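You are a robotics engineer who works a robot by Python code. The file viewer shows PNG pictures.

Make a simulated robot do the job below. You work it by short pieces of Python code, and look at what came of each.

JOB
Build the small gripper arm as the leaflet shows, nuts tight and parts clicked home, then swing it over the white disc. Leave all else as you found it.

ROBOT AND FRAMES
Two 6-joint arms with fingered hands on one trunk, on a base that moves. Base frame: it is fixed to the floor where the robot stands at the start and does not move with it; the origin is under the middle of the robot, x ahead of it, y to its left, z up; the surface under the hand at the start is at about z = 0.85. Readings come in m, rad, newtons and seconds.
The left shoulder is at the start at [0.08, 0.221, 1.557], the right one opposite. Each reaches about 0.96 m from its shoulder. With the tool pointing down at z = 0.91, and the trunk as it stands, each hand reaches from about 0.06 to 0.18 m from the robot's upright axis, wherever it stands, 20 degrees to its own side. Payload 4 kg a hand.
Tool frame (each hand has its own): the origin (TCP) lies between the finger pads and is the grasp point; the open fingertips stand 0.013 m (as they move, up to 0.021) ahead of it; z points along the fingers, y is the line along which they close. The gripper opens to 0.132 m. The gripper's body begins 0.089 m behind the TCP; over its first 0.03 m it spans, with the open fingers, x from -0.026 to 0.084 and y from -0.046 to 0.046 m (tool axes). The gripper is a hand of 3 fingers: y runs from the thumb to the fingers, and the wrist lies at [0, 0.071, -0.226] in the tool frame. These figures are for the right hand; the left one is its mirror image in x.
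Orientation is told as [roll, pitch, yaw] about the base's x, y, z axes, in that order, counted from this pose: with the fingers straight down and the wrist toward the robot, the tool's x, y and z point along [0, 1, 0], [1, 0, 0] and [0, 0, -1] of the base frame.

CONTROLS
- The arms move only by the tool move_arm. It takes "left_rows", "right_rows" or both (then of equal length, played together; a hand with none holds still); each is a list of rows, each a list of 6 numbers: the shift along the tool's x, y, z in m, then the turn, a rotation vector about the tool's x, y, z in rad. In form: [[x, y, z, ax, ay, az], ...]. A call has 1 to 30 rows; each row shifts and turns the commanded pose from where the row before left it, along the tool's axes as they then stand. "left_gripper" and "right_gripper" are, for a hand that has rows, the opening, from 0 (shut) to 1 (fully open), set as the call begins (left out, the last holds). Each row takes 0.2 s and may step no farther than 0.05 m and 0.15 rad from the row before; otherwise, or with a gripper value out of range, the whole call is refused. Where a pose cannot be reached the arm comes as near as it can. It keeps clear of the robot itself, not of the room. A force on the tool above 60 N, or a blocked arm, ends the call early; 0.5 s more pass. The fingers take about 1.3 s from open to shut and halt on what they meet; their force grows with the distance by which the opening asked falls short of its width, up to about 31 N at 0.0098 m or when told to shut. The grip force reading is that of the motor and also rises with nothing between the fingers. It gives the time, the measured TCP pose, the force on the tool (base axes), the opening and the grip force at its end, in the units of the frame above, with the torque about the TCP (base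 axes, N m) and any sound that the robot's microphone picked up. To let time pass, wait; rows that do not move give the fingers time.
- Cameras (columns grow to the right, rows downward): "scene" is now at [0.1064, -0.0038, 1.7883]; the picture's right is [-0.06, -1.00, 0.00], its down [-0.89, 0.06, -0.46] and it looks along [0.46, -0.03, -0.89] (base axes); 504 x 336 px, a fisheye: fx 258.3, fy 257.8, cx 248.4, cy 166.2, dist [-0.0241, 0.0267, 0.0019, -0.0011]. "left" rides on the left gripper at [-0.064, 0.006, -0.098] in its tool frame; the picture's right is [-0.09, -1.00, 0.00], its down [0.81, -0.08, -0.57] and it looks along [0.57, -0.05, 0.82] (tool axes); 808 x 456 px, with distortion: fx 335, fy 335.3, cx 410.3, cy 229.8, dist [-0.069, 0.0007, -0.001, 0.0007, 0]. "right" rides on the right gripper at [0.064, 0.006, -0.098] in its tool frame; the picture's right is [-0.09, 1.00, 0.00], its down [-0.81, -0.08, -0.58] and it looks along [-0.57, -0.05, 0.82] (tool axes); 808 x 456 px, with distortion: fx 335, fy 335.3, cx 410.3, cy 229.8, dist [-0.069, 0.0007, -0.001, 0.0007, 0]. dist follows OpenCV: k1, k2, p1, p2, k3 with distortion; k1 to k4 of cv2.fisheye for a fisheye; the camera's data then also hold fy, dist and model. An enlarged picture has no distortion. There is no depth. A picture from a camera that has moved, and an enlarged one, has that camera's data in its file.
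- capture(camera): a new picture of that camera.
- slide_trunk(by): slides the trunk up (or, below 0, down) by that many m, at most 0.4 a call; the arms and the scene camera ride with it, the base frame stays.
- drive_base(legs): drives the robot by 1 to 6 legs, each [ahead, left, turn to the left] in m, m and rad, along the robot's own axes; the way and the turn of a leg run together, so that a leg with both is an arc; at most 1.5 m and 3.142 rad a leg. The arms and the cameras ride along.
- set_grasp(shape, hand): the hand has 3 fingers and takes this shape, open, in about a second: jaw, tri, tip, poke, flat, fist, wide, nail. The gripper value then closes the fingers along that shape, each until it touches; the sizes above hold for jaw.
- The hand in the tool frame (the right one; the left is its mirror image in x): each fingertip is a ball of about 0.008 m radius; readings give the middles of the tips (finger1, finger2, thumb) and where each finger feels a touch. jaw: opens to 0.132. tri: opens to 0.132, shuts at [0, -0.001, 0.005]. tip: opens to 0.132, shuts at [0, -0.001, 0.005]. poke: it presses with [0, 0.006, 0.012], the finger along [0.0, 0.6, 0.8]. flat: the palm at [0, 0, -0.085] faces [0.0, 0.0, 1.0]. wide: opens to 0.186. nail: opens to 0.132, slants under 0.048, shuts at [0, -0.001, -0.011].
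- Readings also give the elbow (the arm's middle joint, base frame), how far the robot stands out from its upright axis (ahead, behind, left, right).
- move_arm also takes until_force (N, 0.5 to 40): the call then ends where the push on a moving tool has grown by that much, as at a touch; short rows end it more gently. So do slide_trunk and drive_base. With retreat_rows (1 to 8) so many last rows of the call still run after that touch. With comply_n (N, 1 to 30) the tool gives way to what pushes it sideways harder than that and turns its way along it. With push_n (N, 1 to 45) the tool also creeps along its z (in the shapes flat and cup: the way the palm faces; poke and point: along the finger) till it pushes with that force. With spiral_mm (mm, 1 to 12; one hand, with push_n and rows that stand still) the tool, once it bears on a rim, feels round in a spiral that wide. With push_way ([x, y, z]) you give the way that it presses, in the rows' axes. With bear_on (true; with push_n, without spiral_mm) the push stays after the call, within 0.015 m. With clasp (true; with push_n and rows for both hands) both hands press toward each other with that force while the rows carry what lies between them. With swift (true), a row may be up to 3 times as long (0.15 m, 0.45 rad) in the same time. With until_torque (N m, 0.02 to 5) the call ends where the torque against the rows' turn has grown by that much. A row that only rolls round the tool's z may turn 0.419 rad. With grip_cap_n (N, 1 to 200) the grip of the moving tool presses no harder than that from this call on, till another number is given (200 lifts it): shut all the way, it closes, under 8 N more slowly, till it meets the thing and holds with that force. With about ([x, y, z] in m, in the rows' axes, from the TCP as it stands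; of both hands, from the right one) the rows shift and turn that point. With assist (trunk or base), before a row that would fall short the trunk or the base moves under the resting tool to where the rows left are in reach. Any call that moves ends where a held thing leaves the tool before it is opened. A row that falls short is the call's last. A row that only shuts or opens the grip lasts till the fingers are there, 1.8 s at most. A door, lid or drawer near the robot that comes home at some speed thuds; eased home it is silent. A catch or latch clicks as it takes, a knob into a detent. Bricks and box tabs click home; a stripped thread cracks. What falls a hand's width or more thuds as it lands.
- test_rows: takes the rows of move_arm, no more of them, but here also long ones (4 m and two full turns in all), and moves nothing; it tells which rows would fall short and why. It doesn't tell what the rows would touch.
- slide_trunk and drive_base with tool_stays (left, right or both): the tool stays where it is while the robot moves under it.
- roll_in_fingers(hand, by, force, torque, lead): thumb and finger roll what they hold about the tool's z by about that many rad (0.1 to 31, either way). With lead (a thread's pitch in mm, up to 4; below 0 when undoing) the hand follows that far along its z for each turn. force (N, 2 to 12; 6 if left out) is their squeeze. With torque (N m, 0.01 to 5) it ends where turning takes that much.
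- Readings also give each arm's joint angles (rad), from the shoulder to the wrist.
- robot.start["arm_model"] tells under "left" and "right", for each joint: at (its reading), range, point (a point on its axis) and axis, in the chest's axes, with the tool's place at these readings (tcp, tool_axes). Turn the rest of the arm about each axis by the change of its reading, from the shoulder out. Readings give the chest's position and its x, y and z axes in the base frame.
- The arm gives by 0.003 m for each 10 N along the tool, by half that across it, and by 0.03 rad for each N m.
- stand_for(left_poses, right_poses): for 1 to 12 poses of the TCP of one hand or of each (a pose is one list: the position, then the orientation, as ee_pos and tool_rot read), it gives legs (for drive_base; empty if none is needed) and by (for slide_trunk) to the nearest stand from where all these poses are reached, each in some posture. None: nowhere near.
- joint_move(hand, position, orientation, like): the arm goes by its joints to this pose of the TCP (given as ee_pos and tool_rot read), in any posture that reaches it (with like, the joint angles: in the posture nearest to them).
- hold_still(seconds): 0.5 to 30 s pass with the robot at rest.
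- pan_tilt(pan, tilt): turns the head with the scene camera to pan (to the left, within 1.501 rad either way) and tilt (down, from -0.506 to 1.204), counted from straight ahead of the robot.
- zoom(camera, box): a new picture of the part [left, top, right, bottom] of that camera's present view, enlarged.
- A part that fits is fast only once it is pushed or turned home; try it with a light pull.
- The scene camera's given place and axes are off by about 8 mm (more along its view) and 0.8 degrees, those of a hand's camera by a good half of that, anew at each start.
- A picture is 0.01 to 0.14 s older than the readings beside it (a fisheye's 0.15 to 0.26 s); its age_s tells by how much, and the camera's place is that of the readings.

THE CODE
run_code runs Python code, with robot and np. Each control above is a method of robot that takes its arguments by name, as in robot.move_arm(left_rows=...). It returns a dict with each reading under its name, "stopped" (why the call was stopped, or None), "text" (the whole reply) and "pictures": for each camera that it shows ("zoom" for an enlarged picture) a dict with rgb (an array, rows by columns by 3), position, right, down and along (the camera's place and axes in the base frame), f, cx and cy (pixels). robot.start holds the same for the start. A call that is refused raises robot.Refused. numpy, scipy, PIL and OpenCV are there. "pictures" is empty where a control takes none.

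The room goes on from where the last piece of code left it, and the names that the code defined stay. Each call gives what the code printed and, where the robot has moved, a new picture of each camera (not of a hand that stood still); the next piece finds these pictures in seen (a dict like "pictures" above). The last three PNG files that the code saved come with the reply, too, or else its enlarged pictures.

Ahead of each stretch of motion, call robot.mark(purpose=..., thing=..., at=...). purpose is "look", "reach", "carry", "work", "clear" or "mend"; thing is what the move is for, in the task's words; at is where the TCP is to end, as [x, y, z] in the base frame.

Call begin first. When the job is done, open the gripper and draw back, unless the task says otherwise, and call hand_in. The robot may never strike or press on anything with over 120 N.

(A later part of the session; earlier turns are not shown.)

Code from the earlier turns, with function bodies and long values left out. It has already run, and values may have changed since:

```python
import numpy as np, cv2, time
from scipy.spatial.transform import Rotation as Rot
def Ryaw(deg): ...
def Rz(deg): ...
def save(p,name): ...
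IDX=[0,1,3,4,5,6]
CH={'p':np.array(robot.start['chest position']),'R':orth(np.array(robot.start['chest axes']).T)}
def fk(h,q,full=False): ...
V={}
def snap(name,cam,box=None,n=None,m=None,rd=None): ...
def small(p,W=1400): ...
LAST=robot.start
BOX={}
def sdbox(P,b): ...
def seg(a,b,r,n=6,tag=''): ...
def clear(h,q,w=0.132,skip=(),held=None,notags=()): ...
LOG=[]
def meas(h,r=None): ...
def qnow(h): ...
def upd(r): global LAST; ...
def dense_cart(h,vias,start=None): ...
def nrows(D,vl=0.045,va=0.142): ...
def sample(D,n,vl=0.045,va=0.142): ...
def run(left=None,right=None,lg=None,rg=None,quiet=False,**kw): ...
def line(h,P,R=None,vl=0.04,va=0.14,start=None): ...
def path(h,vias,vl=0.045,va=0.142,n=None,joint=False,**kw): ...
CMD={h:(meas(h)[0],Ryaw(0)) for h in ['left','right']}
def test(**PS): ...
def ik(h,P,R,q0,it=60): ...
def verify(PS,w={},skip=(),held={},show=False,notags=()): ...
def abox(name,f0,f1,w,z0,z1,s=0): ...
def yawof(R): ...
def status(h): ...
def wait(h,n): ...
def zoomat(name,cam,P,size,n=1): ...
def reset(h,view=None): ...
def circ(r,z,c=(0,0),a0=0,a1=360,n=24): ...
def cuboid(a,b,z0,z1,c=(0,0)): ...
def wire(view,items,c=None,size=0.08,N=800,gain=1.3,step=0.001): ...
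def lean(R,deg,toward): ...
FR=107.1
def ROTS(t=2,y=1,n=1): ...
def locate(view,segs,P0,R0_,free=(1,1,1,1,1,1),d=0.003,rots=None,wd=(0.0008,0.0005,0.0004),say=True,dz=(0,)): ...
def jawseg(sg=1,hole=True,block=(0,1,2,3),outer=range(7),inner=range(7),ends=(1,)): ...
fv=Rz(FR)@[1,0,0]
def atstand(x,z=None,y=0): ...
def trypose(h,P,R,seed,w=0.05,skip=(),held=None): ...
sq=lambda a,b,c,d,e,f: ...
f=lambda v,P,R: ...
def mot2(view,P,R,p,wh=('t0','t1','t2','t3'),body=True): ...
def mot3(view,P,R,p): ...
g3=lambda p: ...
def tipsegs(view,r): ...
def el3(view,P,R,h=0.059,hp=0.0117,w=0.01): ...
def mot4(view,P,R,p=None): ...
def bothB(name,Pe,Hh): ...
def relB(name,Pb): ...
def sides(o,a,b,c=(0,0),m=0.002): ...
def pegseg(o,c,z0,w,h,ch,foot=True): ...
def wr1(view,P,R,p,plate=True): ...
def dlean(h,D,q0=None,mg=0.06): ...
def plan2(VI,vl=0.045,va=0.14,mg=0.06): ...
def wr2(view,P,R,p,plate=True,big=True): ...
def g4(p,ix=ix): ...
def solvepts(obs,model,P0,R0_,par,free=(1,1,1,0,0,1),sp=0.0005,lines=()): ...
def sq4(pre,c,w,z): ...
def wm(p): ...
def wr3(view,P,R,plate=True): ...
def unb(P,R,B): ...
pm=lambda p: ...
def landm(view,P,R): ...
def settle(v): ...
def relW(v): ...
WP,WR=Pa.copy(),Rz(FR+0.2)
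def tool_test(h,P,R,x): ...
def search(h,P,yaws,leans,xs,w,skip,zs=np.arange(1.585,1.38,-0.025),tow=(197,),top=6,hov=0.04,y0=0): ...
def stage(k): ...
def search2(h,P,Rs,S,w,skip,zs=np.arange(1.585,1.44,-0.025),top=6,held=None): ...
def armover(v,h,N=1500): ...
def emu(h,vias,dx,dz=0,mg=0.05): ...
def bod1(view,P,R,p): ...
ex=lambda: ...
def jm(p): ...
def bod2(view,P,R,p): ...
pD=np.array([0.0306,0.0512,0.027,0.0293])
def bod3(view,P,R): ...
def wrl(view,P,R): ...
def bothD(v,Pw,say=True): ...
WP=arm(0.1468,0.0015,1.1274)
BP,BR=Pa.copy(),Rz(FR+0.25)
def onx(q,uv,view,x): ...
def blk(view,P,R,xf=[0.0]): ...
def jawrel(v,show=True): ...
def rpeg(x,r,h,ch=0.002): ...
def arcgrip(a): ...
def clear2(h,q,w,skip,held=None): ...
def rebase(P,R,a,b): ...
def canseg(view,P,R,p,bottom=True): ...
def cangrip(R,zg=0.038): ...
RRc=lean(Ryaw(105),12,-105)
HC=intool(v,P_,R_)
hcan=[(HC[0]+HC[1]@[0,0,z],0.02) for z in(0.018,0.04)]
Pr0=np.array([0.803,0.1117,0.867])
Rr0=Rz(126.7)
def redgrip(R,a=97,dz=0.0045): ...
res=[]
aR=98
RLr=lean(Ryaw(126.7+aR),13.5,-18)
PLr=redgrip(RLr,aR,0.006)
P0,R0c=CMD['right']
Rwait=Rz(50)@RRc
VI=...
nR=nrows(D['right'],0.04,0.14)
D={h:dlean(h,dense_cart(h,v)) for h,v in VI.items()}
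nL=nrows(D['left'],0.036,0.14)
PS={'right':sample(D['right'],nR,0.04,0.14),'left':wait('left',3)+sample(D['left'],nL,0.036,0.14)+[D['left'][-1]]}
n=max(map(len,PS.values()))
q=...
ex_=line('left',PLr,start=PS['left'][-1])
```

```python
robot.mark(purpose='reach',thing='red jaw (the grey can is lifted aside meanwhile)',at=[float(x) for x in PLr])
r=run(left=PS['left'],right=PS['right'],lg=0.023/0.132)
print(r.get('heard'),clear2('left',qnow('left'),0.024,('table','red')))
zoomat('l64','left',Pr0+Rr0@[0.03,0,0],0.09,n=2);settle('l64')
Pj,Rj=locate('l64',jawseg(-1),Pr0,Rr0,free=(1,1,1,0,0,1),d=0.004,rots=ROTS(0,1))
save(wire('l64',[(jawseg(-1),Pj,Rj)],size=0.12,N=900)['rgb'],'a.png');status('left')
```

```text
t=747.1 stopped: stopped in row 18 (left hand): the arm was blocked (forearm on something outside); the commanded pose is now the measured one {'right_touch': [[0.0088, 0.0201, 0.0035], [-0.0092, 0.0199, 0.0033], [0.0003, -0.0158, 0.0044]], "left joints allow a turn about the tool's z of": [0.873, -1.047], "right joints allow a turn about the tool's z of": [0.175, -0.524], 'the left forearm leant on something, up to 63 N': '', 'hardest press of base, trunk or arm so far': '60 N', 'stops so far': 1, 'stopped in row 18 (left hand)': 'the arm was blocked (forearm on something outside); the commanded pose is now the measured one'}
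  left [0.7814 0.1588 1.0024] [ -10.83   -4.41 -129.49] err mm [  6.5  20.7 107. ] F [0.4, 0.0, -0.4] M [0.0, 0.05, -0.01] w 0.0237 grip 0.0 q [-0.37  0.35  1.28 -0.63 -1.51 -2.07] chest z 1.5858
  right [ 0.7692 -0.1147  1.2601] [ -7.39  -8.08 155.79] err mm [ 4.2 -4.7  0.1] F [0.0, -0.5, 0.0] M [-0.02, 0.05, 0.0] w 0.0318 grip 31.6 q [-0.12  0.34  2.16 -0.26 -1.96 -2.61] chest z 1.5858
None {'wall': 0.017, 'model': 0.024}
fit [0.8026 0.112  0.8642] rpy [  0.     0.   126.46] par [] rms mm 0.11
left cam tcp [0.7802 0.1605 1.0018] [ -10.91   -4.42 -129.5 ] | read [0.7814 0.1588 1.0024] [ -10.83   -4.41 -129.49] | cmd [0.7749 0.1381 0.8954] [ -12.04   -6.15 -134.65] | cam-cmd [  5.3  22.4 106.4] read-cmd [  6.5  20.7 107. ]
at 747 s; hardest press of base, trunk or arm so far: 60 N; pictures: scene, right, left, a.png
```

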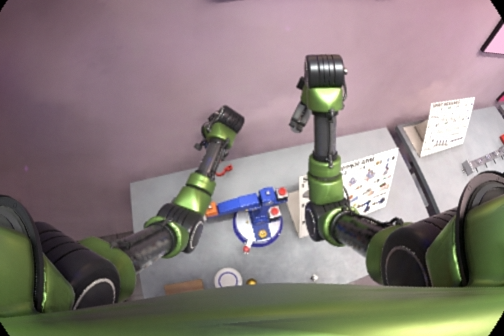

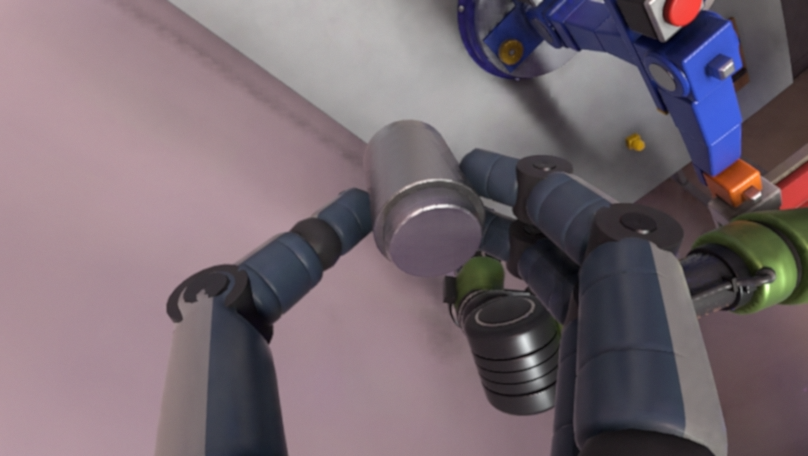

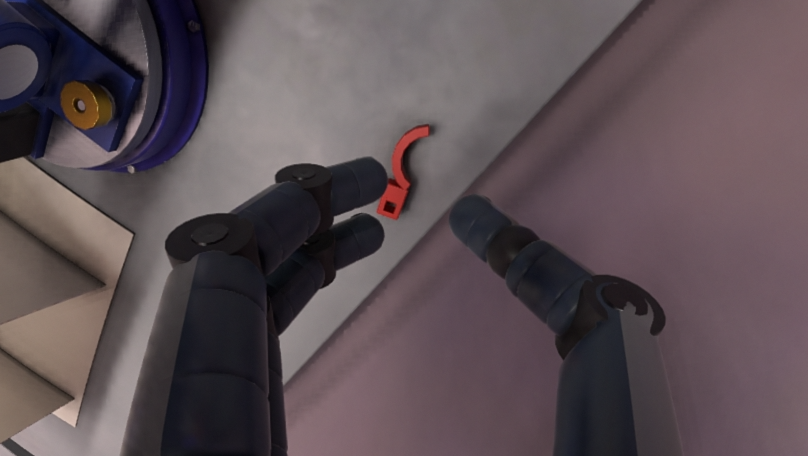

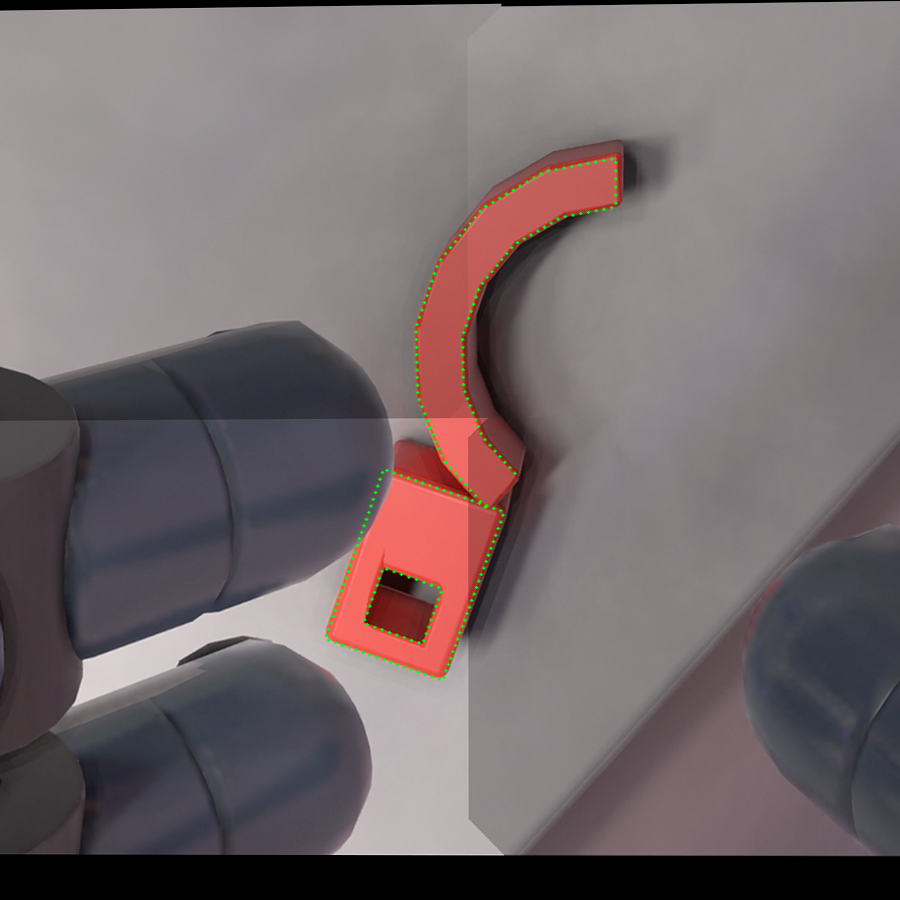

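```python
print(r['text'])
zoomat('r35','right',BP+[0,0,0.02],0.16,n=2);settle('r35')
snap('s11','scene',box=[120,140,320,290],n=3,m=3)
save(small(V['r35']),'a.png');save(small(V['s11']),'b.png')
```

```text
clock: 747.1
left_ee_pos: [0.7814, 0.1588, 1.0024]
left_tool_rot: [-0.189, -0.077, -2.26]
left_ft_force: [0.4, 0.0, -0.4]
left_moment: [0.0, 0.05, -0.01]
left_width: 0.0237
left_finger_force: 0.0
left_shape: jaw
left_fingertips: [[-0.0116, 0.0186, 0.0053], [0.0122, 0.0188, 0.005], [0.0, -0.0202, 0.0042]]
left_joint angles: [-0.374, 0.353, 0.0, 1.285, -0.634, -1.513, -2.068]
left_elbow: [0.4436, 0.1818, 1.2441]
right_ee_pos: [0.7692, -0.1147, 1.2601]
right_tool_rot: [-0.129, -0.141, 2.719]
right_ft_force: [0.0, -0.5, 0.0]
right_moment: [-0.02, 0.05, 0.0]
right_width: 0.0318
right_finger_force: 31.6
right_shape: jaw
right_fingertips: [[0.0121, 0.0239, 0.0051], [-0.0121, 0.0244, 0.0051], [0.0004, -0.0223, 0.003]]
right_touch: [[0.0088, 0.0201, 0.0035], [-0.0092, 0.0199, 0.0033], [0.0003, -0.0158, 0.0044]]
right_joint angles: [-0.12, 0.337, 0.0, 2.157, -0.265, -1.96, -2.608]
right_elbow: [0.4861, -0.1771, 1.2442]
left joints allow a turn about the tool's z of: [0.873, -1.047]
right joints allow a turn about the tool's z of: [0.175, -0.524]
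the left forearm leant on something, up to 63 N
trunk travel left (down, up): [-0.838, 0.002]
robot x, y, heading: [0.2259, -0.0059, 0.111]
stands out: [0.637, 0.29, 0.311, 0.303]
chest position: [0.2346, -0.0039, 1.5858]
chest axes: [[0.9944, 0.106, -0.0042], [-0.106, 0.9944, 0.0015], [0.0043, -0.001, 1.0]]
head pan, tilt: [-0.063, 1.091]
hardest press of base, trunk or arm so far: 60 N
stops so far: 1
stopped in row 18 (left hand): the arm was blocked (forearm on something outside); the commanded pose is now the measured one
at 747 s; hardest press of base, trunk or arm so far: 60 N; pictures: a.png, b.png
```

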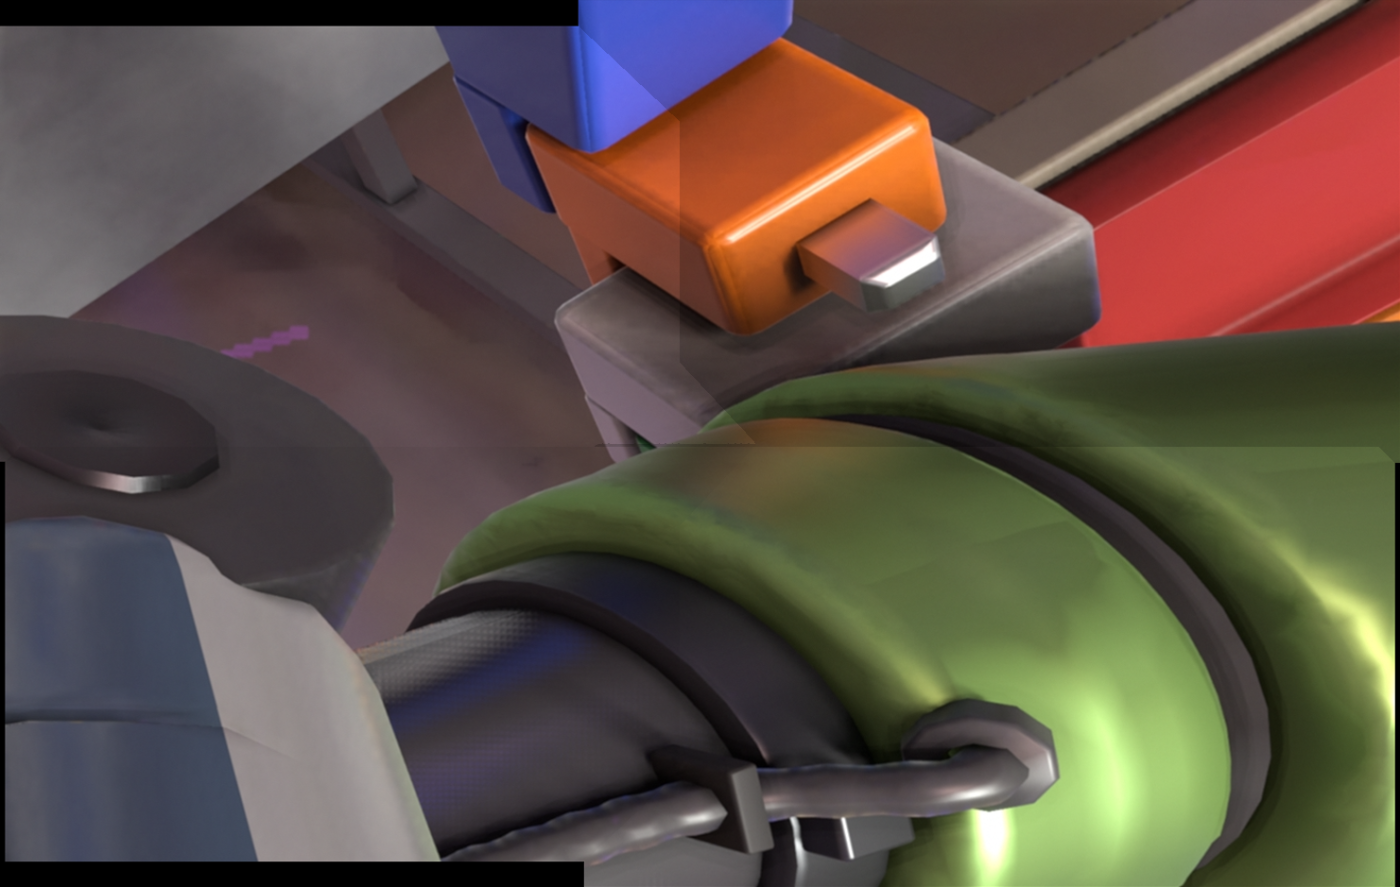

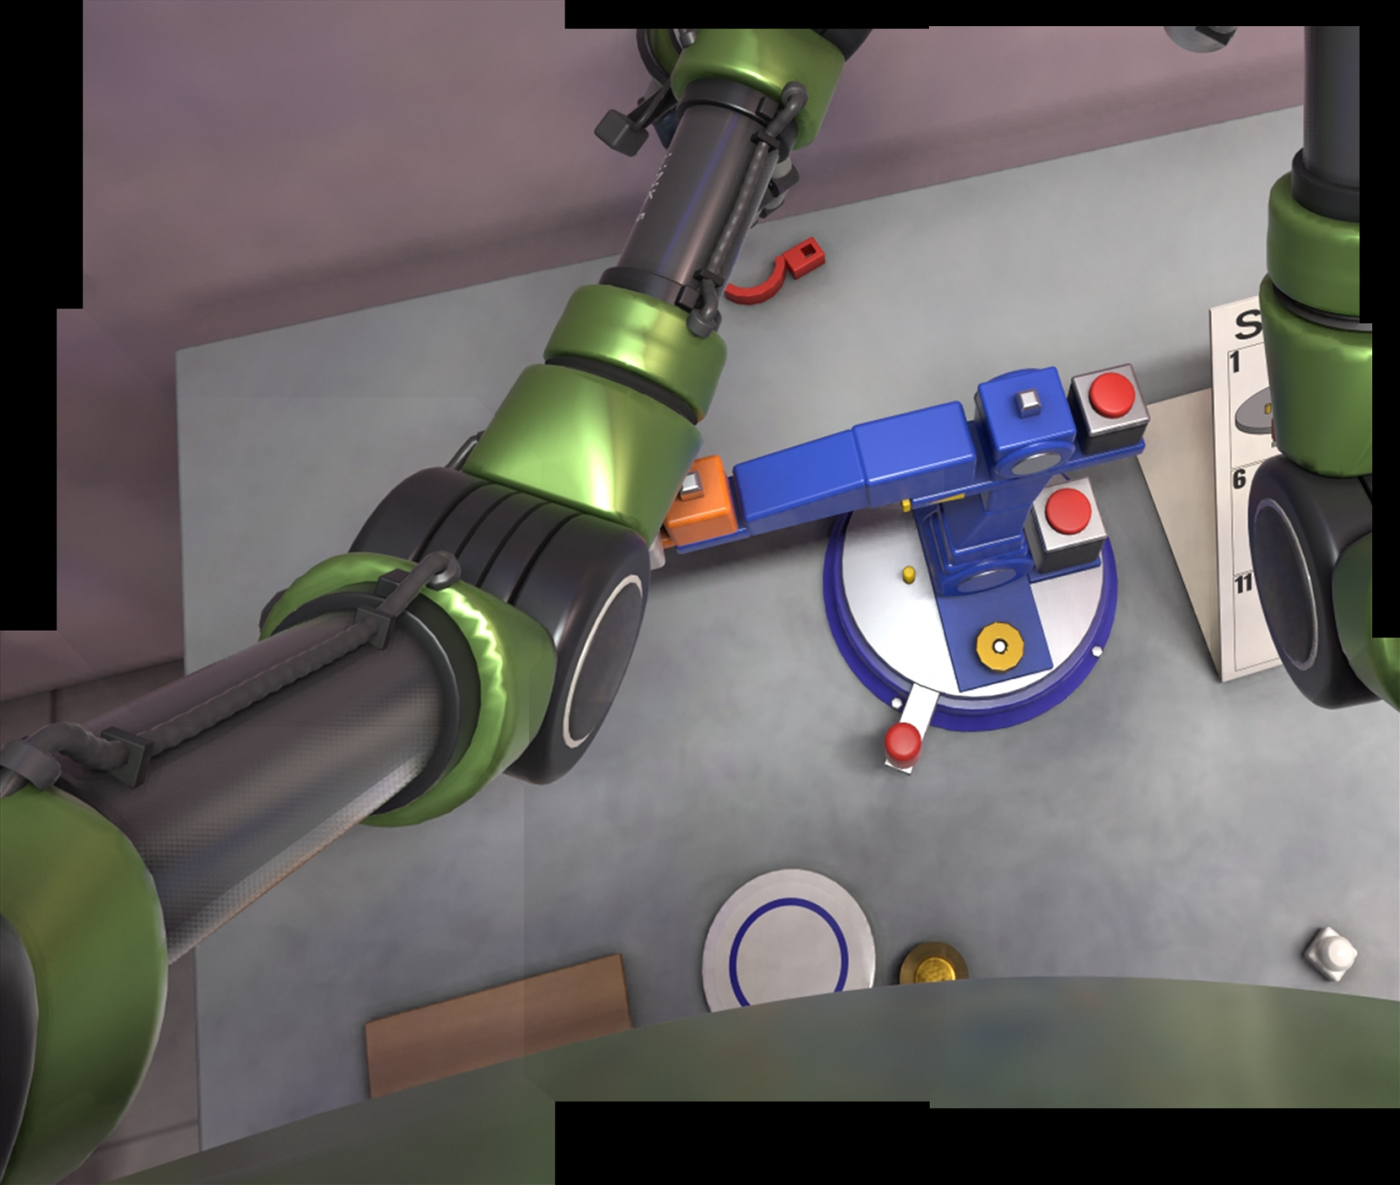

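```python
def forepts(h,q):
    P,R,ax,pt=fk(h,q,True);return pt[1],pt[2],pt[4]
sh,el,wr=forepts('left',qnow('left'));print('shoulder',sh,'elbow',el,'wrist',wr,'len',np.linalg.norm(el-sh),np.linalg.norm(wr-el))
abox('m_body',0.169,0.2,0.051,1.135,1.1746);abox('m_wrq',0.142,0.153,0.01,1.15,1.177);abox('m_wr',0.132,0.163,0.03,1.126,1.165);abox('m_green',0.205,0.285,0.03,1.144,1.164,s=-0.016)
abox('m_elq',-0.021,-0.01,0.011,1.15,1.179);abox('m_el',-0.036,0.006,0.046,1.104,1.168);abox('m_motB',-0.076,-0.042,0.032,1.114,1.16);abox('m_body2',0.2,0.232,0.05,1.135,1.162)
def foreprof(h,q,n=11):
    sh,el,wr=forepts(h,q);T=np.linspace(0,1,n);P=el+(wr-el)*T[:,None]
    D=np.array([sdbox(P,b) for k,b in BOX.items() if k.startswith('m_')]);names=[k for k in BOX if k.startswith('m_')]
    return [(round(t,1),round(float(d),3),names[i]) for t,d,i in zip(T,D.min(0),D.argmin(0))]
print(foreprof('left',qnow('left')))
for c,r_,_ in LOG[-4:-1]:
    upd0=LAST;upd(r_);print(r_['clock'],r_['right_elbow'],foreprof('right',np.array(r_['right_joint angles'])));upd(upd0)
Pw_,Rw_=locate('r35',wrl('r35',WP,WR),WP,WR,free=(1,1,0,0,0,1),d=0.006);print((Rz(-FR)@(Pw_-WP)*1000).round(1))
a,b,H,xj=pD
save(wire('r35',[(wrl('r35',Pw_,Rw_),Pw_,Rw_),(cuboid(a,b,-0.007,H,(-xj,0)),BP+Pw_-WP,BR,(255,255,0))]+[(circ(rr,0),e,np.c_[np.cross([0,0,1],(wr-el))/np.linalg.norm(np.cross([0,0,1],(wr-el))),np.cross((wr-el)/np.linalg.norm(wr-el),np.cross([0,0,1],(wr-el))/np.linalg.norm(np.cross([0,0,1],(wr-el)))),(wr-el)/np.linalg.norm(wr-el)],(255,0,255)) for rr,e in((0.05,el+0.3*(wr-el)),(0.05,el+0.45*(wr-el)))],c=BP+[0.02,-0.03,0.04],size=0.22,N=1200)['rgb'],'a.png')
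```

```text
shoulder [0.2851 0.223  1.5863] elbow [0.4442 0.1799 1.2474] wrist [0.7757 0.089  1.2322] len 0.3769061554286425 0.3440689554343563
[(np.float64(0.0), 0.086, 'm_body'), (np.float64(0.1), 0.072, 'm_body'), (np.float64(0.2), 0.07, 'm_body'), (np.float64(0.3), 0.068, 'm_body'), (np.float64(0.4), 0.074, 'm_body'), (np.float64(0.5), 0.094, 'm_body'), (np.float64(0.6), 0.12, 'm_body'), (np.float64(0.7), 0.148, 'm_wr'), (np.float64(0.8), 0.172, 'm_fore'), (np.float64(0.9), 0.192, 'm_el'), (np.float64(1.0), 0.215, 'm_el')]
738.0 [0.5087, -0.1003, 1.2719] [(np.float64(0.0), 0.127, 'm_el'), (np.float64(0.1), 0.102, 'm_el'), (np.float64(0.2), 0.081, 'm_elq'), (np.float64(0.3), 0.067, 'm_elq'), (np.float64(0.4), 0.065, 'm_elq'), (np.float64(0.5), 0.073, 'm_el'), (np.float64(0.6), 0.092, 'm_el'), (np.float64(0.7), 0.117, 'm_el'), (np.float64(0.8), 0.146, 'm_el'), (np.float64(0.9), 0.176, 'm_el'), (np.float64(1.0), 0.208, 'm_el')]
740.4 [0.5284, -0.0916, 1.2892] [(np.float64(0.0), 0.131, 'm_el'), (np.float64(0.1), 0.104, 'm_elq'), (np.float64(0.2), 0.083, 'm_elq'), (np.float64(0.3), 0.068, 'm_elq'), (np.float64(0.4), 0.066, 'm_el'), (np.float64(0.5), 0.073, 'm_el'), (np.float64(0.6), 0.093, 'm_el'), (np.float64(0.7), 0.119, 'm_el'), (np.float64(0.8), 0.148, 'm_el'), (np.float64(0.9), 0.178, 'm_el'), (np.float64(1.0), 0.207, 'm_el')]
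742.3 [0.5313, -0.0911, 1.2904] [(np.float64(0.0), 0.131, 'm_el'), (np.float64(0.1), 0.104, 'm_elq'), (np.float64(0.2), 0.083, 'm_elq'), (np.float64(0.3), 0.068, 'm_elq'), (np.float64(0.4), 0.065, 'm_el'), (np.float64(0.5), 0.073, 'm_el'), (np.float64(0.6), 0.093, 'm_el'), (np.float64(0.7), 0.119, 'm_el'), (np.float64(0.8), 0.148, 'm_el'), (np.float64(0.9), 0.178, 'm_el'), (np.float64(1.0), 0.207, 'm_el')]
fit [0.5247 0.1259 1.1274] rpy [  0.     0.   108.29] par [] rms mm 0.10
[0.2 2.  0. ]
at 747 s; hardest press of base, trunk or arm so far: 60 N; pictures: a.png
```

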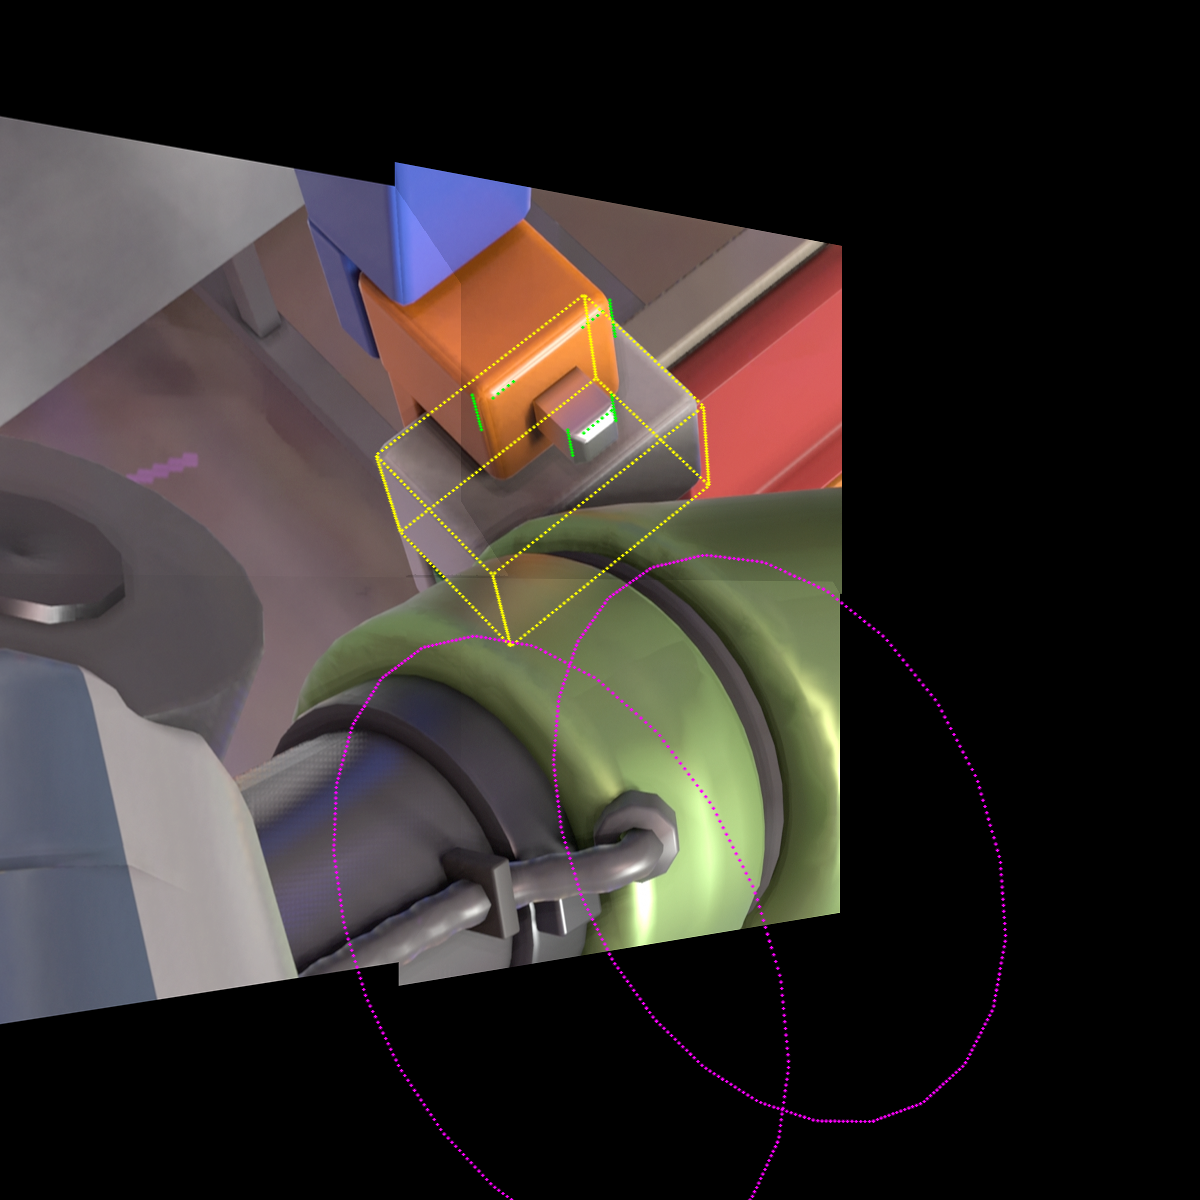

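```python
q=qnow('left');P,R,ax,pt=fk('left',q,True)
print(pt.round(4));print(ax.round(3))
a5=ax[3]*np.sign(ax[3]@(pt[4]-pt[2]));e_=pt[4]-a5*((pt[4]-pt[2])@a5);print('foot of elbow on forearm axis',e_,'offset',e_-pt[2],'len',np.linalg.norm(pt[4]-e_))
u=np.cross([0,0,1],a5);u/=np.linalg.norm(u);Rf=np.c_[u,np.cross(a5,u),a5];dE=np.array(LAST['left_elbow'])-pt[2];print(dE)
it=[(circ(rr,0,n=36),e_+dE+a5*d,Rf,col) for d,rr,col in((0.06,0.055,(255,0,255)),(0.115,0.047,(0,255,255)),(0.155,0.042,(255,255,0)),(0.25,0.026,(255,0,0)))]
u=np.cross([0,0,1],ax[2]);u/=np.linalg.norm(u);Re=np.c_[u,np.cross(ax[2],u),ax[2]]
it+=[(circ(0.06,z,n=36),pt[2]+dE,Re,(0,255,0)) for z in(-0.05,0.05)]
save(wire('s11',it,c=pt[2]+a5*0.08,size=0.42,N=1100,step=0.002)['rgb'],'a.png')
save(wire('r35',it,c=BP+[0.02,-0.03,0.04],size=0.22,N=1100,step=0.002)['rgb'],'b.png')
```

```text
[[0.2851 0.2228 1.6899]
 [0.2851 0.223  1.5863]
 [0.4442 0.1799 1.2474]
 [0.5519 0.1504 1.2168]
 [0.7757 0.089  1.2322]
 [0.7941 0.1269 1.1763]]
[[ 0.001 -0.002  1.   ]
 [-0.265 -0.964 -0.001]
 [-0.265 -0.964 -0.001]
 [-0.962  0.264 -0.066]
 [-0.175 -0.786 -0.592]
 [-0.264 -0.542  0.798]]
foot of elbow on forearm axis [0.4466 0.1793 1.2096] offset [ 0.0024 -0.0006 -0.0378] len 0.3419735947753467
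[-0.0006  0.0019 -0.0033]
at 747 s; hardest press of base, trunk or arm so far: 60 N; pictures: a.png, b.png
```

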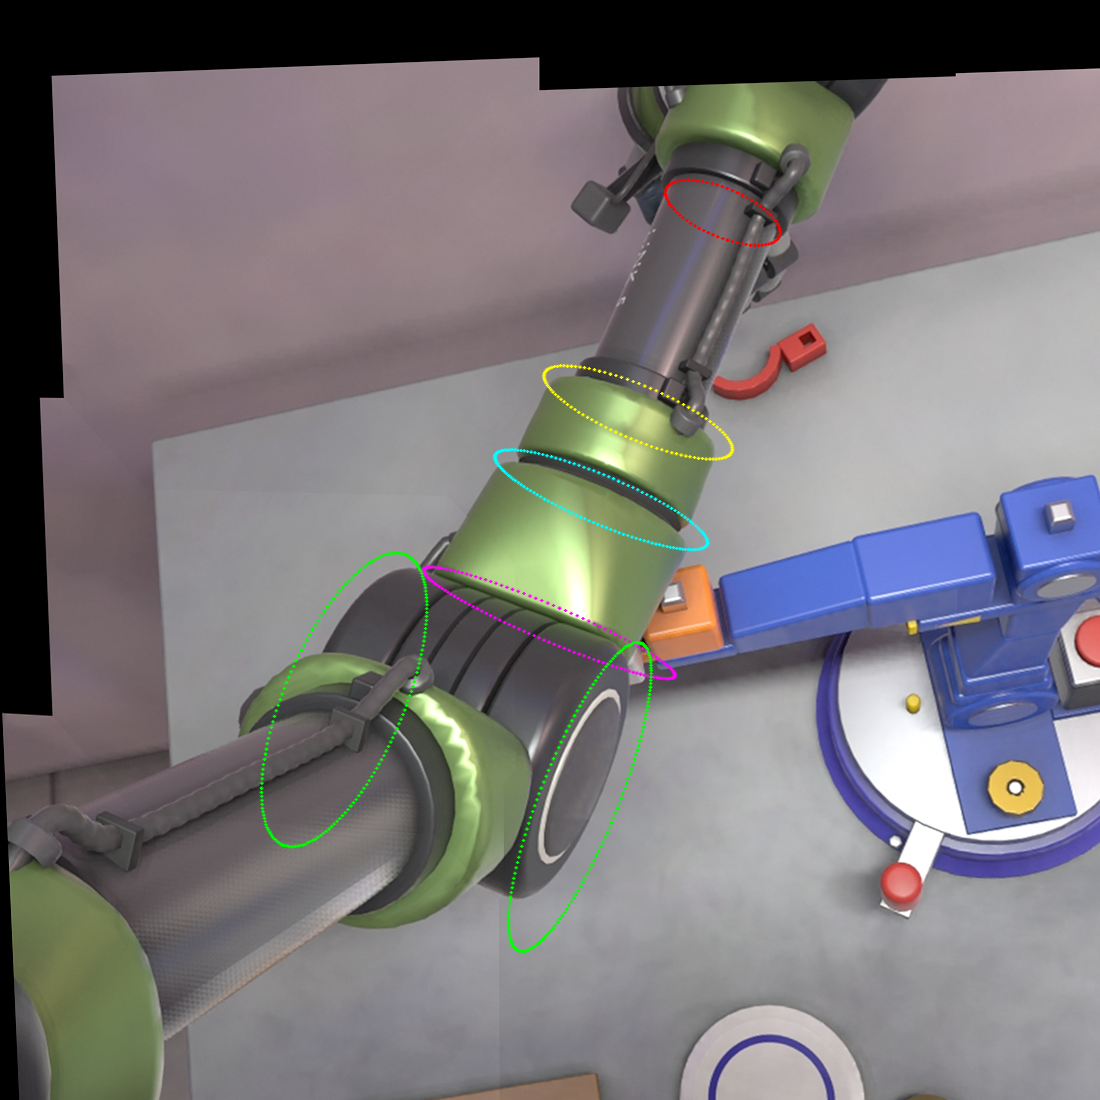

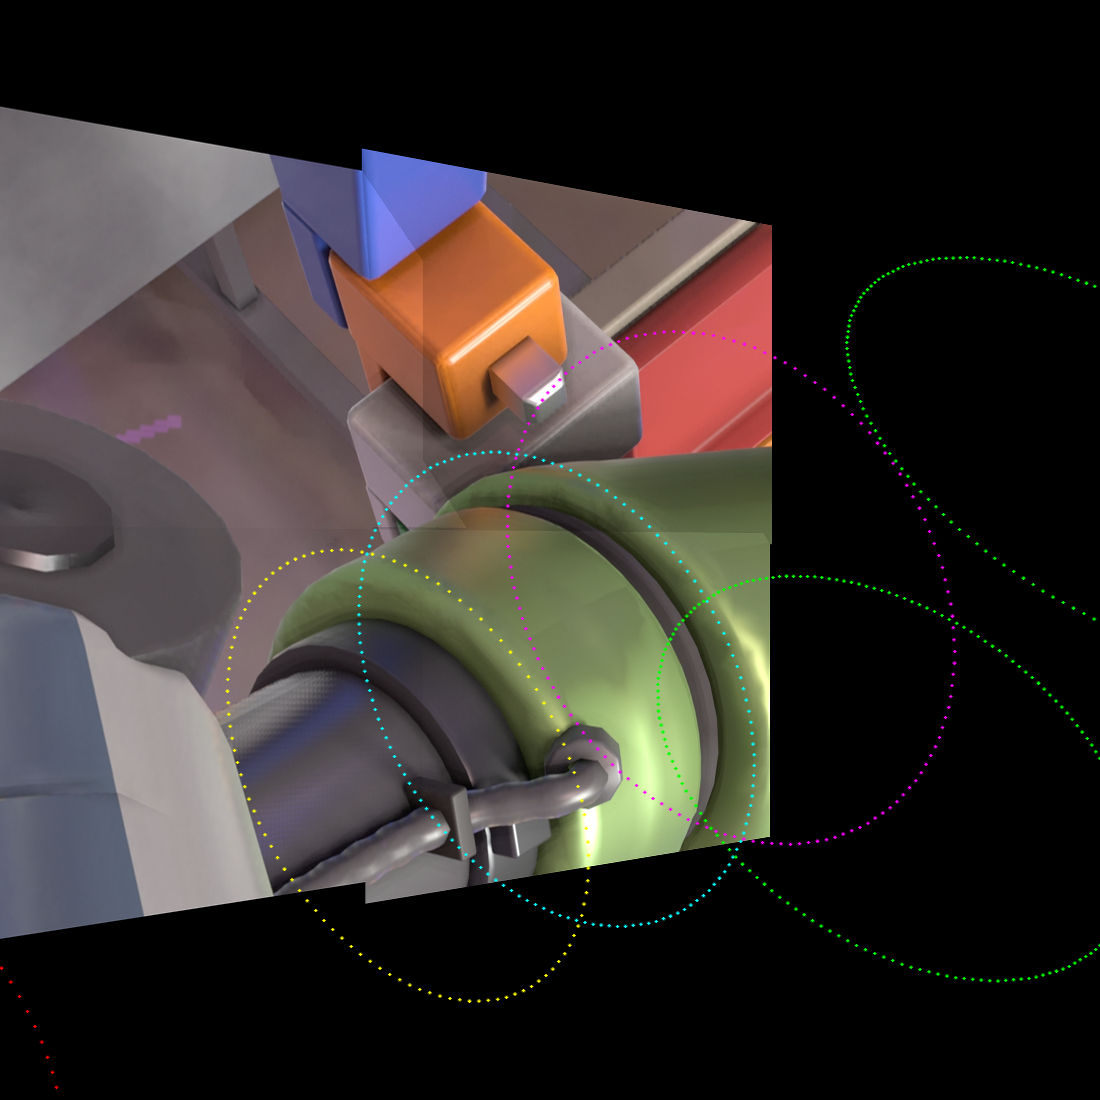

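```python
def body(h,q,w=0.132,held=None):
    P,R,ax,pt=fk(h,q,True);sh,el,wr=pt[1],pt[2],pt[4];T=lambda v:P+R@np.asarray(v,float);sx=1 if h=='right' else -1
    a5=ax[3]*np.sign(ax[3]@(wr-el));e_=wr-a5*((wr-el)@a5);sag=np.array([0,0,-0.002])
    L=seg(sh,el,0.058,8,'upper')+[(el+sag,0.068,'elbow'),((el+e_)/2+a5*0.03+sag,0.055,'elbow')]+seg(e_+a5*0.06+sag,e_+a5*0.10+sag,0.042,4,'fore')+seg(e_+a5*0.11+sag,e_+a5*0.145+sag,0.039,4,'fore')+seg(e_+a5*0.16,wr,0.031,12,'fore')+[(wr-a5*0.05,0.044,'wrist'),(wr,0.055,'wrist')]
    L+=seg(wr,T([0,0,-.138]),0.038,5,'link')+[(T([0,0,-.115]),0.044,'palm'),(T([sx*.07,.006,-.108]),0.024,'cam')]
    for x,s in[(.012,1),(-.012,1),(0,-1)]:
        k=T([x,s*(0.03+w*0.3),-.04]);L+=seg(T([x,s*.035,-.09]),k,0.013,4,'finger')+seg(k,T([x,s*(w/2+.008),.005]),[0.012,0.008],5,'tip')
    for v,r in(held or []):L.append((T(v),r,'held'))
    return L
reset('left');reset('right')
print('now',clear('left',qnow('left'),0.024,('table','red')))
for c,r_,_ in LOG[-4:-1]:
    upd0=LAST;upd(r_);print('R',clear('right',np.array(r_['right_joint angles']),0.06,('table','red')));upd(upd0)
C0p=CH['p'].copy();C0R=CH['R'].copy();fw=Rz(6.36)@[1,0,0]
def backby(d,dz=0):CH['p']=C0p-fw*d+[0,0,dz];CH['R']=C0R
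def stretch(P,R,q4=0.42,h='left'):
    """how far back the base must be for this bend of the elbow"""
    q=np.array([-0.4,0.45,0,0.9,-0.7,-1.1,-1.8-np.radians(224.7-yawof(R)%360)]);lo,hi=-0.03,0.3;qb=None
    for i in range(10):
        d=(lo+hi)/2;backby(d);qn,ok,m=ik(h,P,R,q,it=25)
        if ok and qn[3]>q4:lo=d;q=qb=qn
        else:hi=d
    backby(lo);return lo,qb
res=[]
for a in(50,70,90,100):
    for l,t in[(0,0)]+[(l,t) for l in(7,13) for t in(-60,-20,20,60,100,140)]:
        R=lean(Ryaw(126.7+a),l,t);P=redgrip(R,a,0.006);d,q=stretch(P,R)
        if q is None:continue
        o=[]
        for dz in(0,0.02,0.05):
            q,ok,m=ik('left',P+[0,0,dz],R,q);c=clear2('left',q,0.024,('table','red'));o.append(c.get('model',0.06))
        res.append((o[0],a,l,t,round(d,3),o,c.get('wall'),round(float(m),2)))
upd(LAST);res.sort(key=lambda t:-t[0])
for o in res[:30]:print(o)
```

```text
now (-0.0051, 'm_body', 'fore')
R (-0.0001, 'm_elq', 'fore')
R (0.0003, 'm_elq', 'fore')
R (0.0002, 'm_elq', 'fore')
(0.013, 100, 13, -20, 0.005, [0.013, -0.005, -0.012], 0.023, 0.75)
(0.009, 100, 13, 20, 0.023, [0.009, -0.006, -0.01], 0.018, 0.82)
(0.006, 90, 13, -20, 0.023, [0.006, -0.008, -0.013], 0.025, 0.82)
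(0.005, 90, 13, 20, 0.037, [0.005, -0.008, -0.01], 0.02, 0.82)
(0.003, 100, 7, 20, 0.043, [0.003, -0.011, -0.013], 0.03, 0.82)
(0.001, 50, 13, 20, 0.064, [0.001, -0.011, -0.013], 0.02, -0.14)
(0.001, 100, 7, -20, 0.033, [0.001, -0.014, -0.016], 0.033, 0.83)
(0.001, 100, 13, 60, 0.053, [0.001, -0.012, -0.013], 0.025, 0.82)
(0.0, 70, 13, 20, 0.058, [0.0, -0.011, -0.013], 0.021, 0.39)
(-0.001, 50, 13, -20, 0.061, [-0.001, -0.014, -0.014], 0.025, -0.02)
(-0.001, 70, 13, -20, 0.049, [-0.001, -0.014, -0.015], 0.026, 0.49)
(-0.001, 100, 13, -60, 0.009, [-0.001, -0.019, -0.024], 0.039, 0.75)
(-0.002, 90, 7, -20, 0.049, [-0.002, -0.015, -0.017], 0.035, 0.82)
(-0.004, 90, 13, 60, 0.066, [-0.004, -0.016, -0.015], 0.027, 0.82)
(-0.005, 90, 7, 20, 0.057, [-0.005, -0.017, -0.016], 0.032, 0.82)
(-0.006, 50, 13, 60, 0.082, [-0.006, -0.016, -0.013], 0.027, -0.26)
(-0.006, 100, 7, -60, 0.035, [-0.006, -0.019, -0.023], 0.041, 0.83)
(-0.006, 100, 7, 60, 0.059, [-0.006, -0.018, -0.017], 0.034, 0.82)
(-0.007, 90, 13, -60, 0.028, [-0.007, -0.021, -0.024], 0.04, 0.83)
(-0.011, 70, 13, 60, 0.081, [-0.011, -0.022, -0.02], 0.028, 0.33)
(-0.011, 90, 7, -60, 0.052, [-0.011, -0.023, -0.025], 0.041, 0.83)
(-0.011, 100, 0, 0, 0.062, [-0.011, -0.023, -0.023], 0.043, 0.83)
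(-0.012, 70, 13, -60, 0.058, [-0.012, -0.024, -0.025], 0.039, 0.62)
(-0.013, 50, 7, 20, 0.085, [-0.013, -0.023, -0.02], 0.032, -0.11)
(-0.013, 90, 7, 60, 0.072, [-0.013, -0.023, -0.02], 0.036, 0.82)
(-0.014, 70, 7, -20, 0.073, [-0.014, -0.024, -0.02], 0.035, 0.52)
(-0.014, 70, 7, 20, 0.078, [-0.014, -0.023, -0.019], 0.033, 0.46)
(-0.015, 50, 7, -20, 0.083, [-0.015, -0.023, -0.02], 0.035, -0.04)
(-0.016, 50, 13, -60, 0.074, [-0.016, -0.025, -0.022], 0.04, 0.1)
(-0.016, 70, 7, -60, 0.078, [-0.016, -0.025, -0.023], 0.04, 0.6)
at 747 s; hardest press of base, trunk or arm so far: 60 N; pictures: none, as the robot has not moved
```

```python
upd(LAST)
for h in('left','right'):
    Pf,Rf_,ax,pt=fk(h,qnow(h),True);print(h,'fk-cmd',((Pf-CMD[h][0])*1000).round(1),'fk-read',((Pf-meas(h)[0])*1000).round(1),'elbow',((pt[2]-LAST[h+'_elbow'])*1000).round(1),Rot.from_matrix(Rf_@CMD[h][1].T).as_rotvec(degrees=True).round(2))
for c,r_,_ in LOG[-5:]:
    upd0=LAST;upd(r_);print(r_['chest position'],r_['robot x, y, heading'],np.round(r_['chest axes'][0],4),[( (fk(h,np.array(r_[h+'_joint angles']))[0]-r_[h+'_ee_pos'])*1000).round(1) for h in('left','right')]);upd(upd0)
```

```text
left fk-cmd [-2.  -3.2  3.9] fk-read [-3.2 -1.5  3.4] elbow [ 0.6 -1.9  3.3] [ 0.03 -0.34  0.05]
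right fk-cmd [-4.2 -2.7  3.7] fk-read [-3.7 -1.5  2.5] elbow [ 1.3 -2.7 -0.1] [ 0.05 -0.11 -0.01]
[0.1232, 0.0023, 1.5852] [0.1202, 0.0017, 0.0] [ 1.     -0.0003 -0.0023] [array([-3. ,  0.7,  1.4]), array([-3.5,  1.1,  2. ])]
[0.2308, 0.0004, 1.5856] [0.2256, -0.006, 0.111] [ 0.9944  0.106  -0.0025] [array([-5.7, -1.4,  1.9]), array([-3.9, -0.8,  1.9])]
[0.2309, 0.0005, 1.5856] [0.2256, -0.006, 0.111] [ 0.9944  0.106  -0.0026] [array([-5.7, -1.4,  1.9]), array([-4.4,  0.5,  3. ])]
[0.231, 0.0005, 1.5856] [0.2256, -0.006, 0.111] [ 0.9944  0.106  -0.0027] [array([-5.7, -1.4,  1.9]), array([-4.9,  0.2,  2.4])]
[0.2346, -0.0039, 1.5858] [0.2259, -0.0059, 0.111] [ 0.9944  0.106  -0.0042] [array([-3.2, -1.5,  3.4]), array([-3.7, -1.5,  2.5])]
at 747 s; hardest press of base, trunk or arm so far: 60 N; pictures: none, as the robot has not moved
```

```python
from scipy.optimize import minimize
def calib(h='left'):
    upd(LAST);Pm=(CMD[h][0]+meas(h)[0])/2;CH['p']=CH['p']+(Pm-fk(h,qnow(h))[0])
calib();MB=[b for k,b in BOX.items() if k.startswith('m_') and b[0][2]>1.1]
def foreclear(h,q):
    P,R,ax,pt=fk(h,q,True);el,wr=pt[2],pt[4];a5=ax[3]*np.sign(ax[3]@(wr-el));e_=wr-a5*((wr-el)@a5)
    d=np.r_[np.linspace(0.06,0.10,4),np.linspace(0.11,0.135,3),np.linspace(0.16,0.3,8)];rr=np.r_[[0.041]*4,[0.039]*3,[0.031]*8,0.06,0.05]
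    X=np.vstack([e_+a5*d[:,None],el,(el+e_)/2+a5*0.03]);return min((sdbox(X,b)-rr).min() for b in MB)
c0=foreclear('left',qnow('left'));print('touching at',c0)
def wallclear(h,q,w=0.024):
    L=body(h,q,w)[-45:];return (sdbox(np.array([l[0] for l in L]),BOX['wall'])-np.array([l[1] for l in L])).min()
def mk(y,lx,ly):return Rot.from_rotvec(np.radians(Rz(17)@[-ly,lx,0])).as_matrix()@Ryaw(y)   # lx toward the wall, ly toward +f
q=qnow('left')
for a,l,t in((98,13.5,-18),(100,13,-20),(100,14,-20),(100,13,-30),(100,12,-25),(103,13,-20),(100,15,-25)):
    R=lean(Ryaw(126.7+a),l,t);P=redgrip(R,a,0.006);qq,ok,m=ik('left',P,R,np.array([-0.4,0.45,0,0.9,-0.7,-1.1,-1.8]))
    print(a,l,t,ok,'q4 %.2f clear %.4f wall %.4f'%(qq[3],foreclear('left',qq)-c0,wallclear('left',qq)),np.abs(fk('left',qq)[0]-P).max().round(4))
# how the clearance grows from here for simple moves
P0,R0c=CMD['left']
for nm,dP,dy in(('up',[0,0,0.02],0),('-f',-fv*0.02 if len(fv)==3 else np.r_[-fv*0.02,0],0),('+f',fv*0.02 if len(fv)==3 else np.r_[fv*0.02,0],0),('yaw+',[0,0,0],15),('yaw-',[0,0,0],-15)):
    qq=ik('left',P0+dP,Rz(dy)@R0c,q)[0];print(nm,'%.4f'%(foreclear('left',qq)-c0),'wall %.4f'%wallclear('left',qq))
```

```text
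touching at -0.005731080121156834
98 13.5 -18 True q4 0.59 clear 0.0007 wall 0.0222 0.0
100 13 -20 True q4 0.57 clear 0.0031 wall 0.0232 0.0
100 14 -20 True q4 0.51 clear 0.0108 wall 0.0216 0.0
100 13 -30 True q4 0.55 clear 0.0030 wall 0.0263 0.0
100 12 -25 True q4 0.61 clear -0.0025 wall 0.0262 0.0
103 13 -20 True q4 0.50 clear 0.0122 wall 0.0226 0.0
100 15 -25 True q4 0.43 clear 0.0216 wall 0.0217 0.0
up 0.0037 wall 0.0135
-f 0.0048 wall 0.0134
+f -0.0038 wall 0.0136
yaw+ 0.0074 wall 0.0107
yaw- -0.0066 wall 0.0175
at 747 s; hardest press of base, trunk or arm so far: 60 N; pictures: none, as the robot has not moved
```

```python
Pr0=np.array([0.8028,0.1119,0.867]);Rr0=Rz(126.6)
RLr=lean(Ryaw(229),14,-18);PLr=redgrip(RLr,99,0.0057);qG=ik('left',PLr,RLr,np.array([-0.4,0.45,0,0.9,-0.7,-1.1,-1.8]))[0]
print('grip q4 %.2f clear %.4f wall %.4f'%(qG[3],foreclear('left',qG)-c0,wallclear('left',qG)))
ud=Rz(17.1)@[1,0,0];fd=Rz(107.1)@[1,0,0];lx0,ly0=14*np.cos(np.radians(-35)),14*np.sin(np.radians(-35))
def pose6(dz,x):return PLr+ud*x[0]*0.01+fd*x[1]*0.01+[0,0,dz],mk(229+x[2]*10,lx0+x[3]*3,ly0+x[4]*3)
best={};x=np.zeros(5);qs=qG.copy()
for dz,lim in((0.008,0.15),(0.017,0.3),(0.035,2),(0.06,5),(0.09,8),(0.137,8),(0.2,8),(0.27,8)):
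    def f(x):
        P,R=pose6(dz,x);q,ok,m=ik('left',P,R,qs,it=30)
        if not ok:return 10+np.linalg.norm(fk('left',q)[0]-P)*1e3
        c=foreclear('left',q)-c0;w=wallclear('left',q)
        return -min(c,0.028)*100+max(0,0.021-w)*400+max(0,0.47-q[3])*20+max(0,0.1-m)*10+0.012*(x**2).sum()
    s=minimize(f,x,method='Powell',bounds=[(-lim,lim),(-lim,lim),(-1,1.6 if dz<0.02 else 5),(-4,2),(-3,3)],options=dict(xtol=0.02,ftol=0.002,maxfev=600));x=s.x
    P,R=pose6(dz,x);qs=ik('left',P,R,qs)[0];best[dz]=(P,R)
    print(dz,x.round(2),P,'yaw %.0f'%(yawof(R)%360),qs[IDX].round(2),'clear %.4f wall %.4f'%(foreclear('left',qs)-c0,wallclear('left',qs)))
```

```text
grip q4 0.49 clear 0.0147 wall 0.0212
0.008 [ 0.02 -0.14  0.55 -0.   -0.01] [0.7757 0.1367 0.8737] yaw 235 [-0.42  0.6   0.47 -0.72 -1.18 -1.63] clear 0.0229 wall 0.0210
0.017 [ 0.03 -0.29  1.06 -0.02 -0.02] [0.7762 0.1353 0.8827] yaw 240 [-0.43  0.62  0.47 -0.72 -1.25 -1.57] clear 0.0280 wall 0.0210
0.035 [ 0.02 -1.69  1.2  -0.02 -0.  ] [0.7803 0.1219 0.9007] yaw 241 [-0.45  0.61  0.55 -0.7  -1.33 -1.59] clear 0.0280 wall 0.0210
0.06 [ 0.03 -3.43  1.19 -0.04 -0.03] [0.7854 0.1053 0.9257] yaw 241 [-0.48  0.59  0.66 -0.69 -1.42 -1.63] clear 0.0280 wall 0.0210
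0.09 [ 0.02 -4.67  1.19 -0.04 -0.05] [0.7891 0.0935 0.9557] yaw 241 [-0.49  0.57  0.79 -0.68 -1.52 -1.68] clear 0.0280 wall 0.0210
0.137 [ 0.02 -5.12  1.19 -0.05 -0.07] [0.7904 0.0891 1.0027] yaw 241 [-0.5   0.54  0.99 -0.68 -1.65 -1.78] clear 0.0280 wall 0.0210
0.2 [ 0.   -2.86  1.19  0.01  0.  ] [0.7835 0.1107 1.0657] yaw 241 [-0.47  0.48  1.27 -0.7  -1.8  -1.95] clear 0.0281 wall 0.0210
0.27 [ 0. -0. -0. -0. -0.] [0.7751 0.138  1.1357] yaw 230 [-0.42  0.43  1.56 -0.66 -1.84 -2.29] clear 0.0307 wall 0.0212
at 747 s; hardest press of base, trunk or arm so far: 60 N; pictures: none, as the robot has not moved
```

```python
def prof(h,ps,q=None,w=0.024):
    q=qnow(h) if q is None else q;o=[]
    for P,R in ps:q=ik(h,P,R,q)[0];o.append('%.0f/%.0f/%.2f'%((foreclear(h,q)-c0)*1000,wallclear(h,q,w)*1000,q[3]))
    print(' '.join(o));return q
P0,R0c=CMD['left']
V1=(P0+ud*-0.004+fd*-0.022+[0,0,0.018],mk(238,lx0-1,ly0+1));V2=pose6(0.13,[0,-5,1.2,0,0])
ps=path('left',[V1,V2,best[0.06],best[0.035]],vl=0.018,va=0.06);print(len(ps));prof('left',ps);verify({'left':ps},skip=('table',));calib()
```

```text
14
1/14/1.28 4/14/1.28 8/15/1.26 13/16/1.21 17/18/1.14 22/20/1.05 27/21/0.96 26/21/0.89 25/21/0.82 26/21/0.74 28/21/0.66 29/21/0.59 28/21/0.56 28/21/0.55
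left 14 rows; joint margin 0.35, largest joint step 0.09 bad [] clearance (-0.0078, 'm_body', 'fore', 0) end q [-0.45  0.61  0.55 -0.7  -1.33 -1.59]
arm to arm 0.068 [(np.float64(0.0175), np.float64(0.0554))]
every row is in reach
at 747 s; hardest press of base, trunk or arm so far: 60 N; pictures: scene
```

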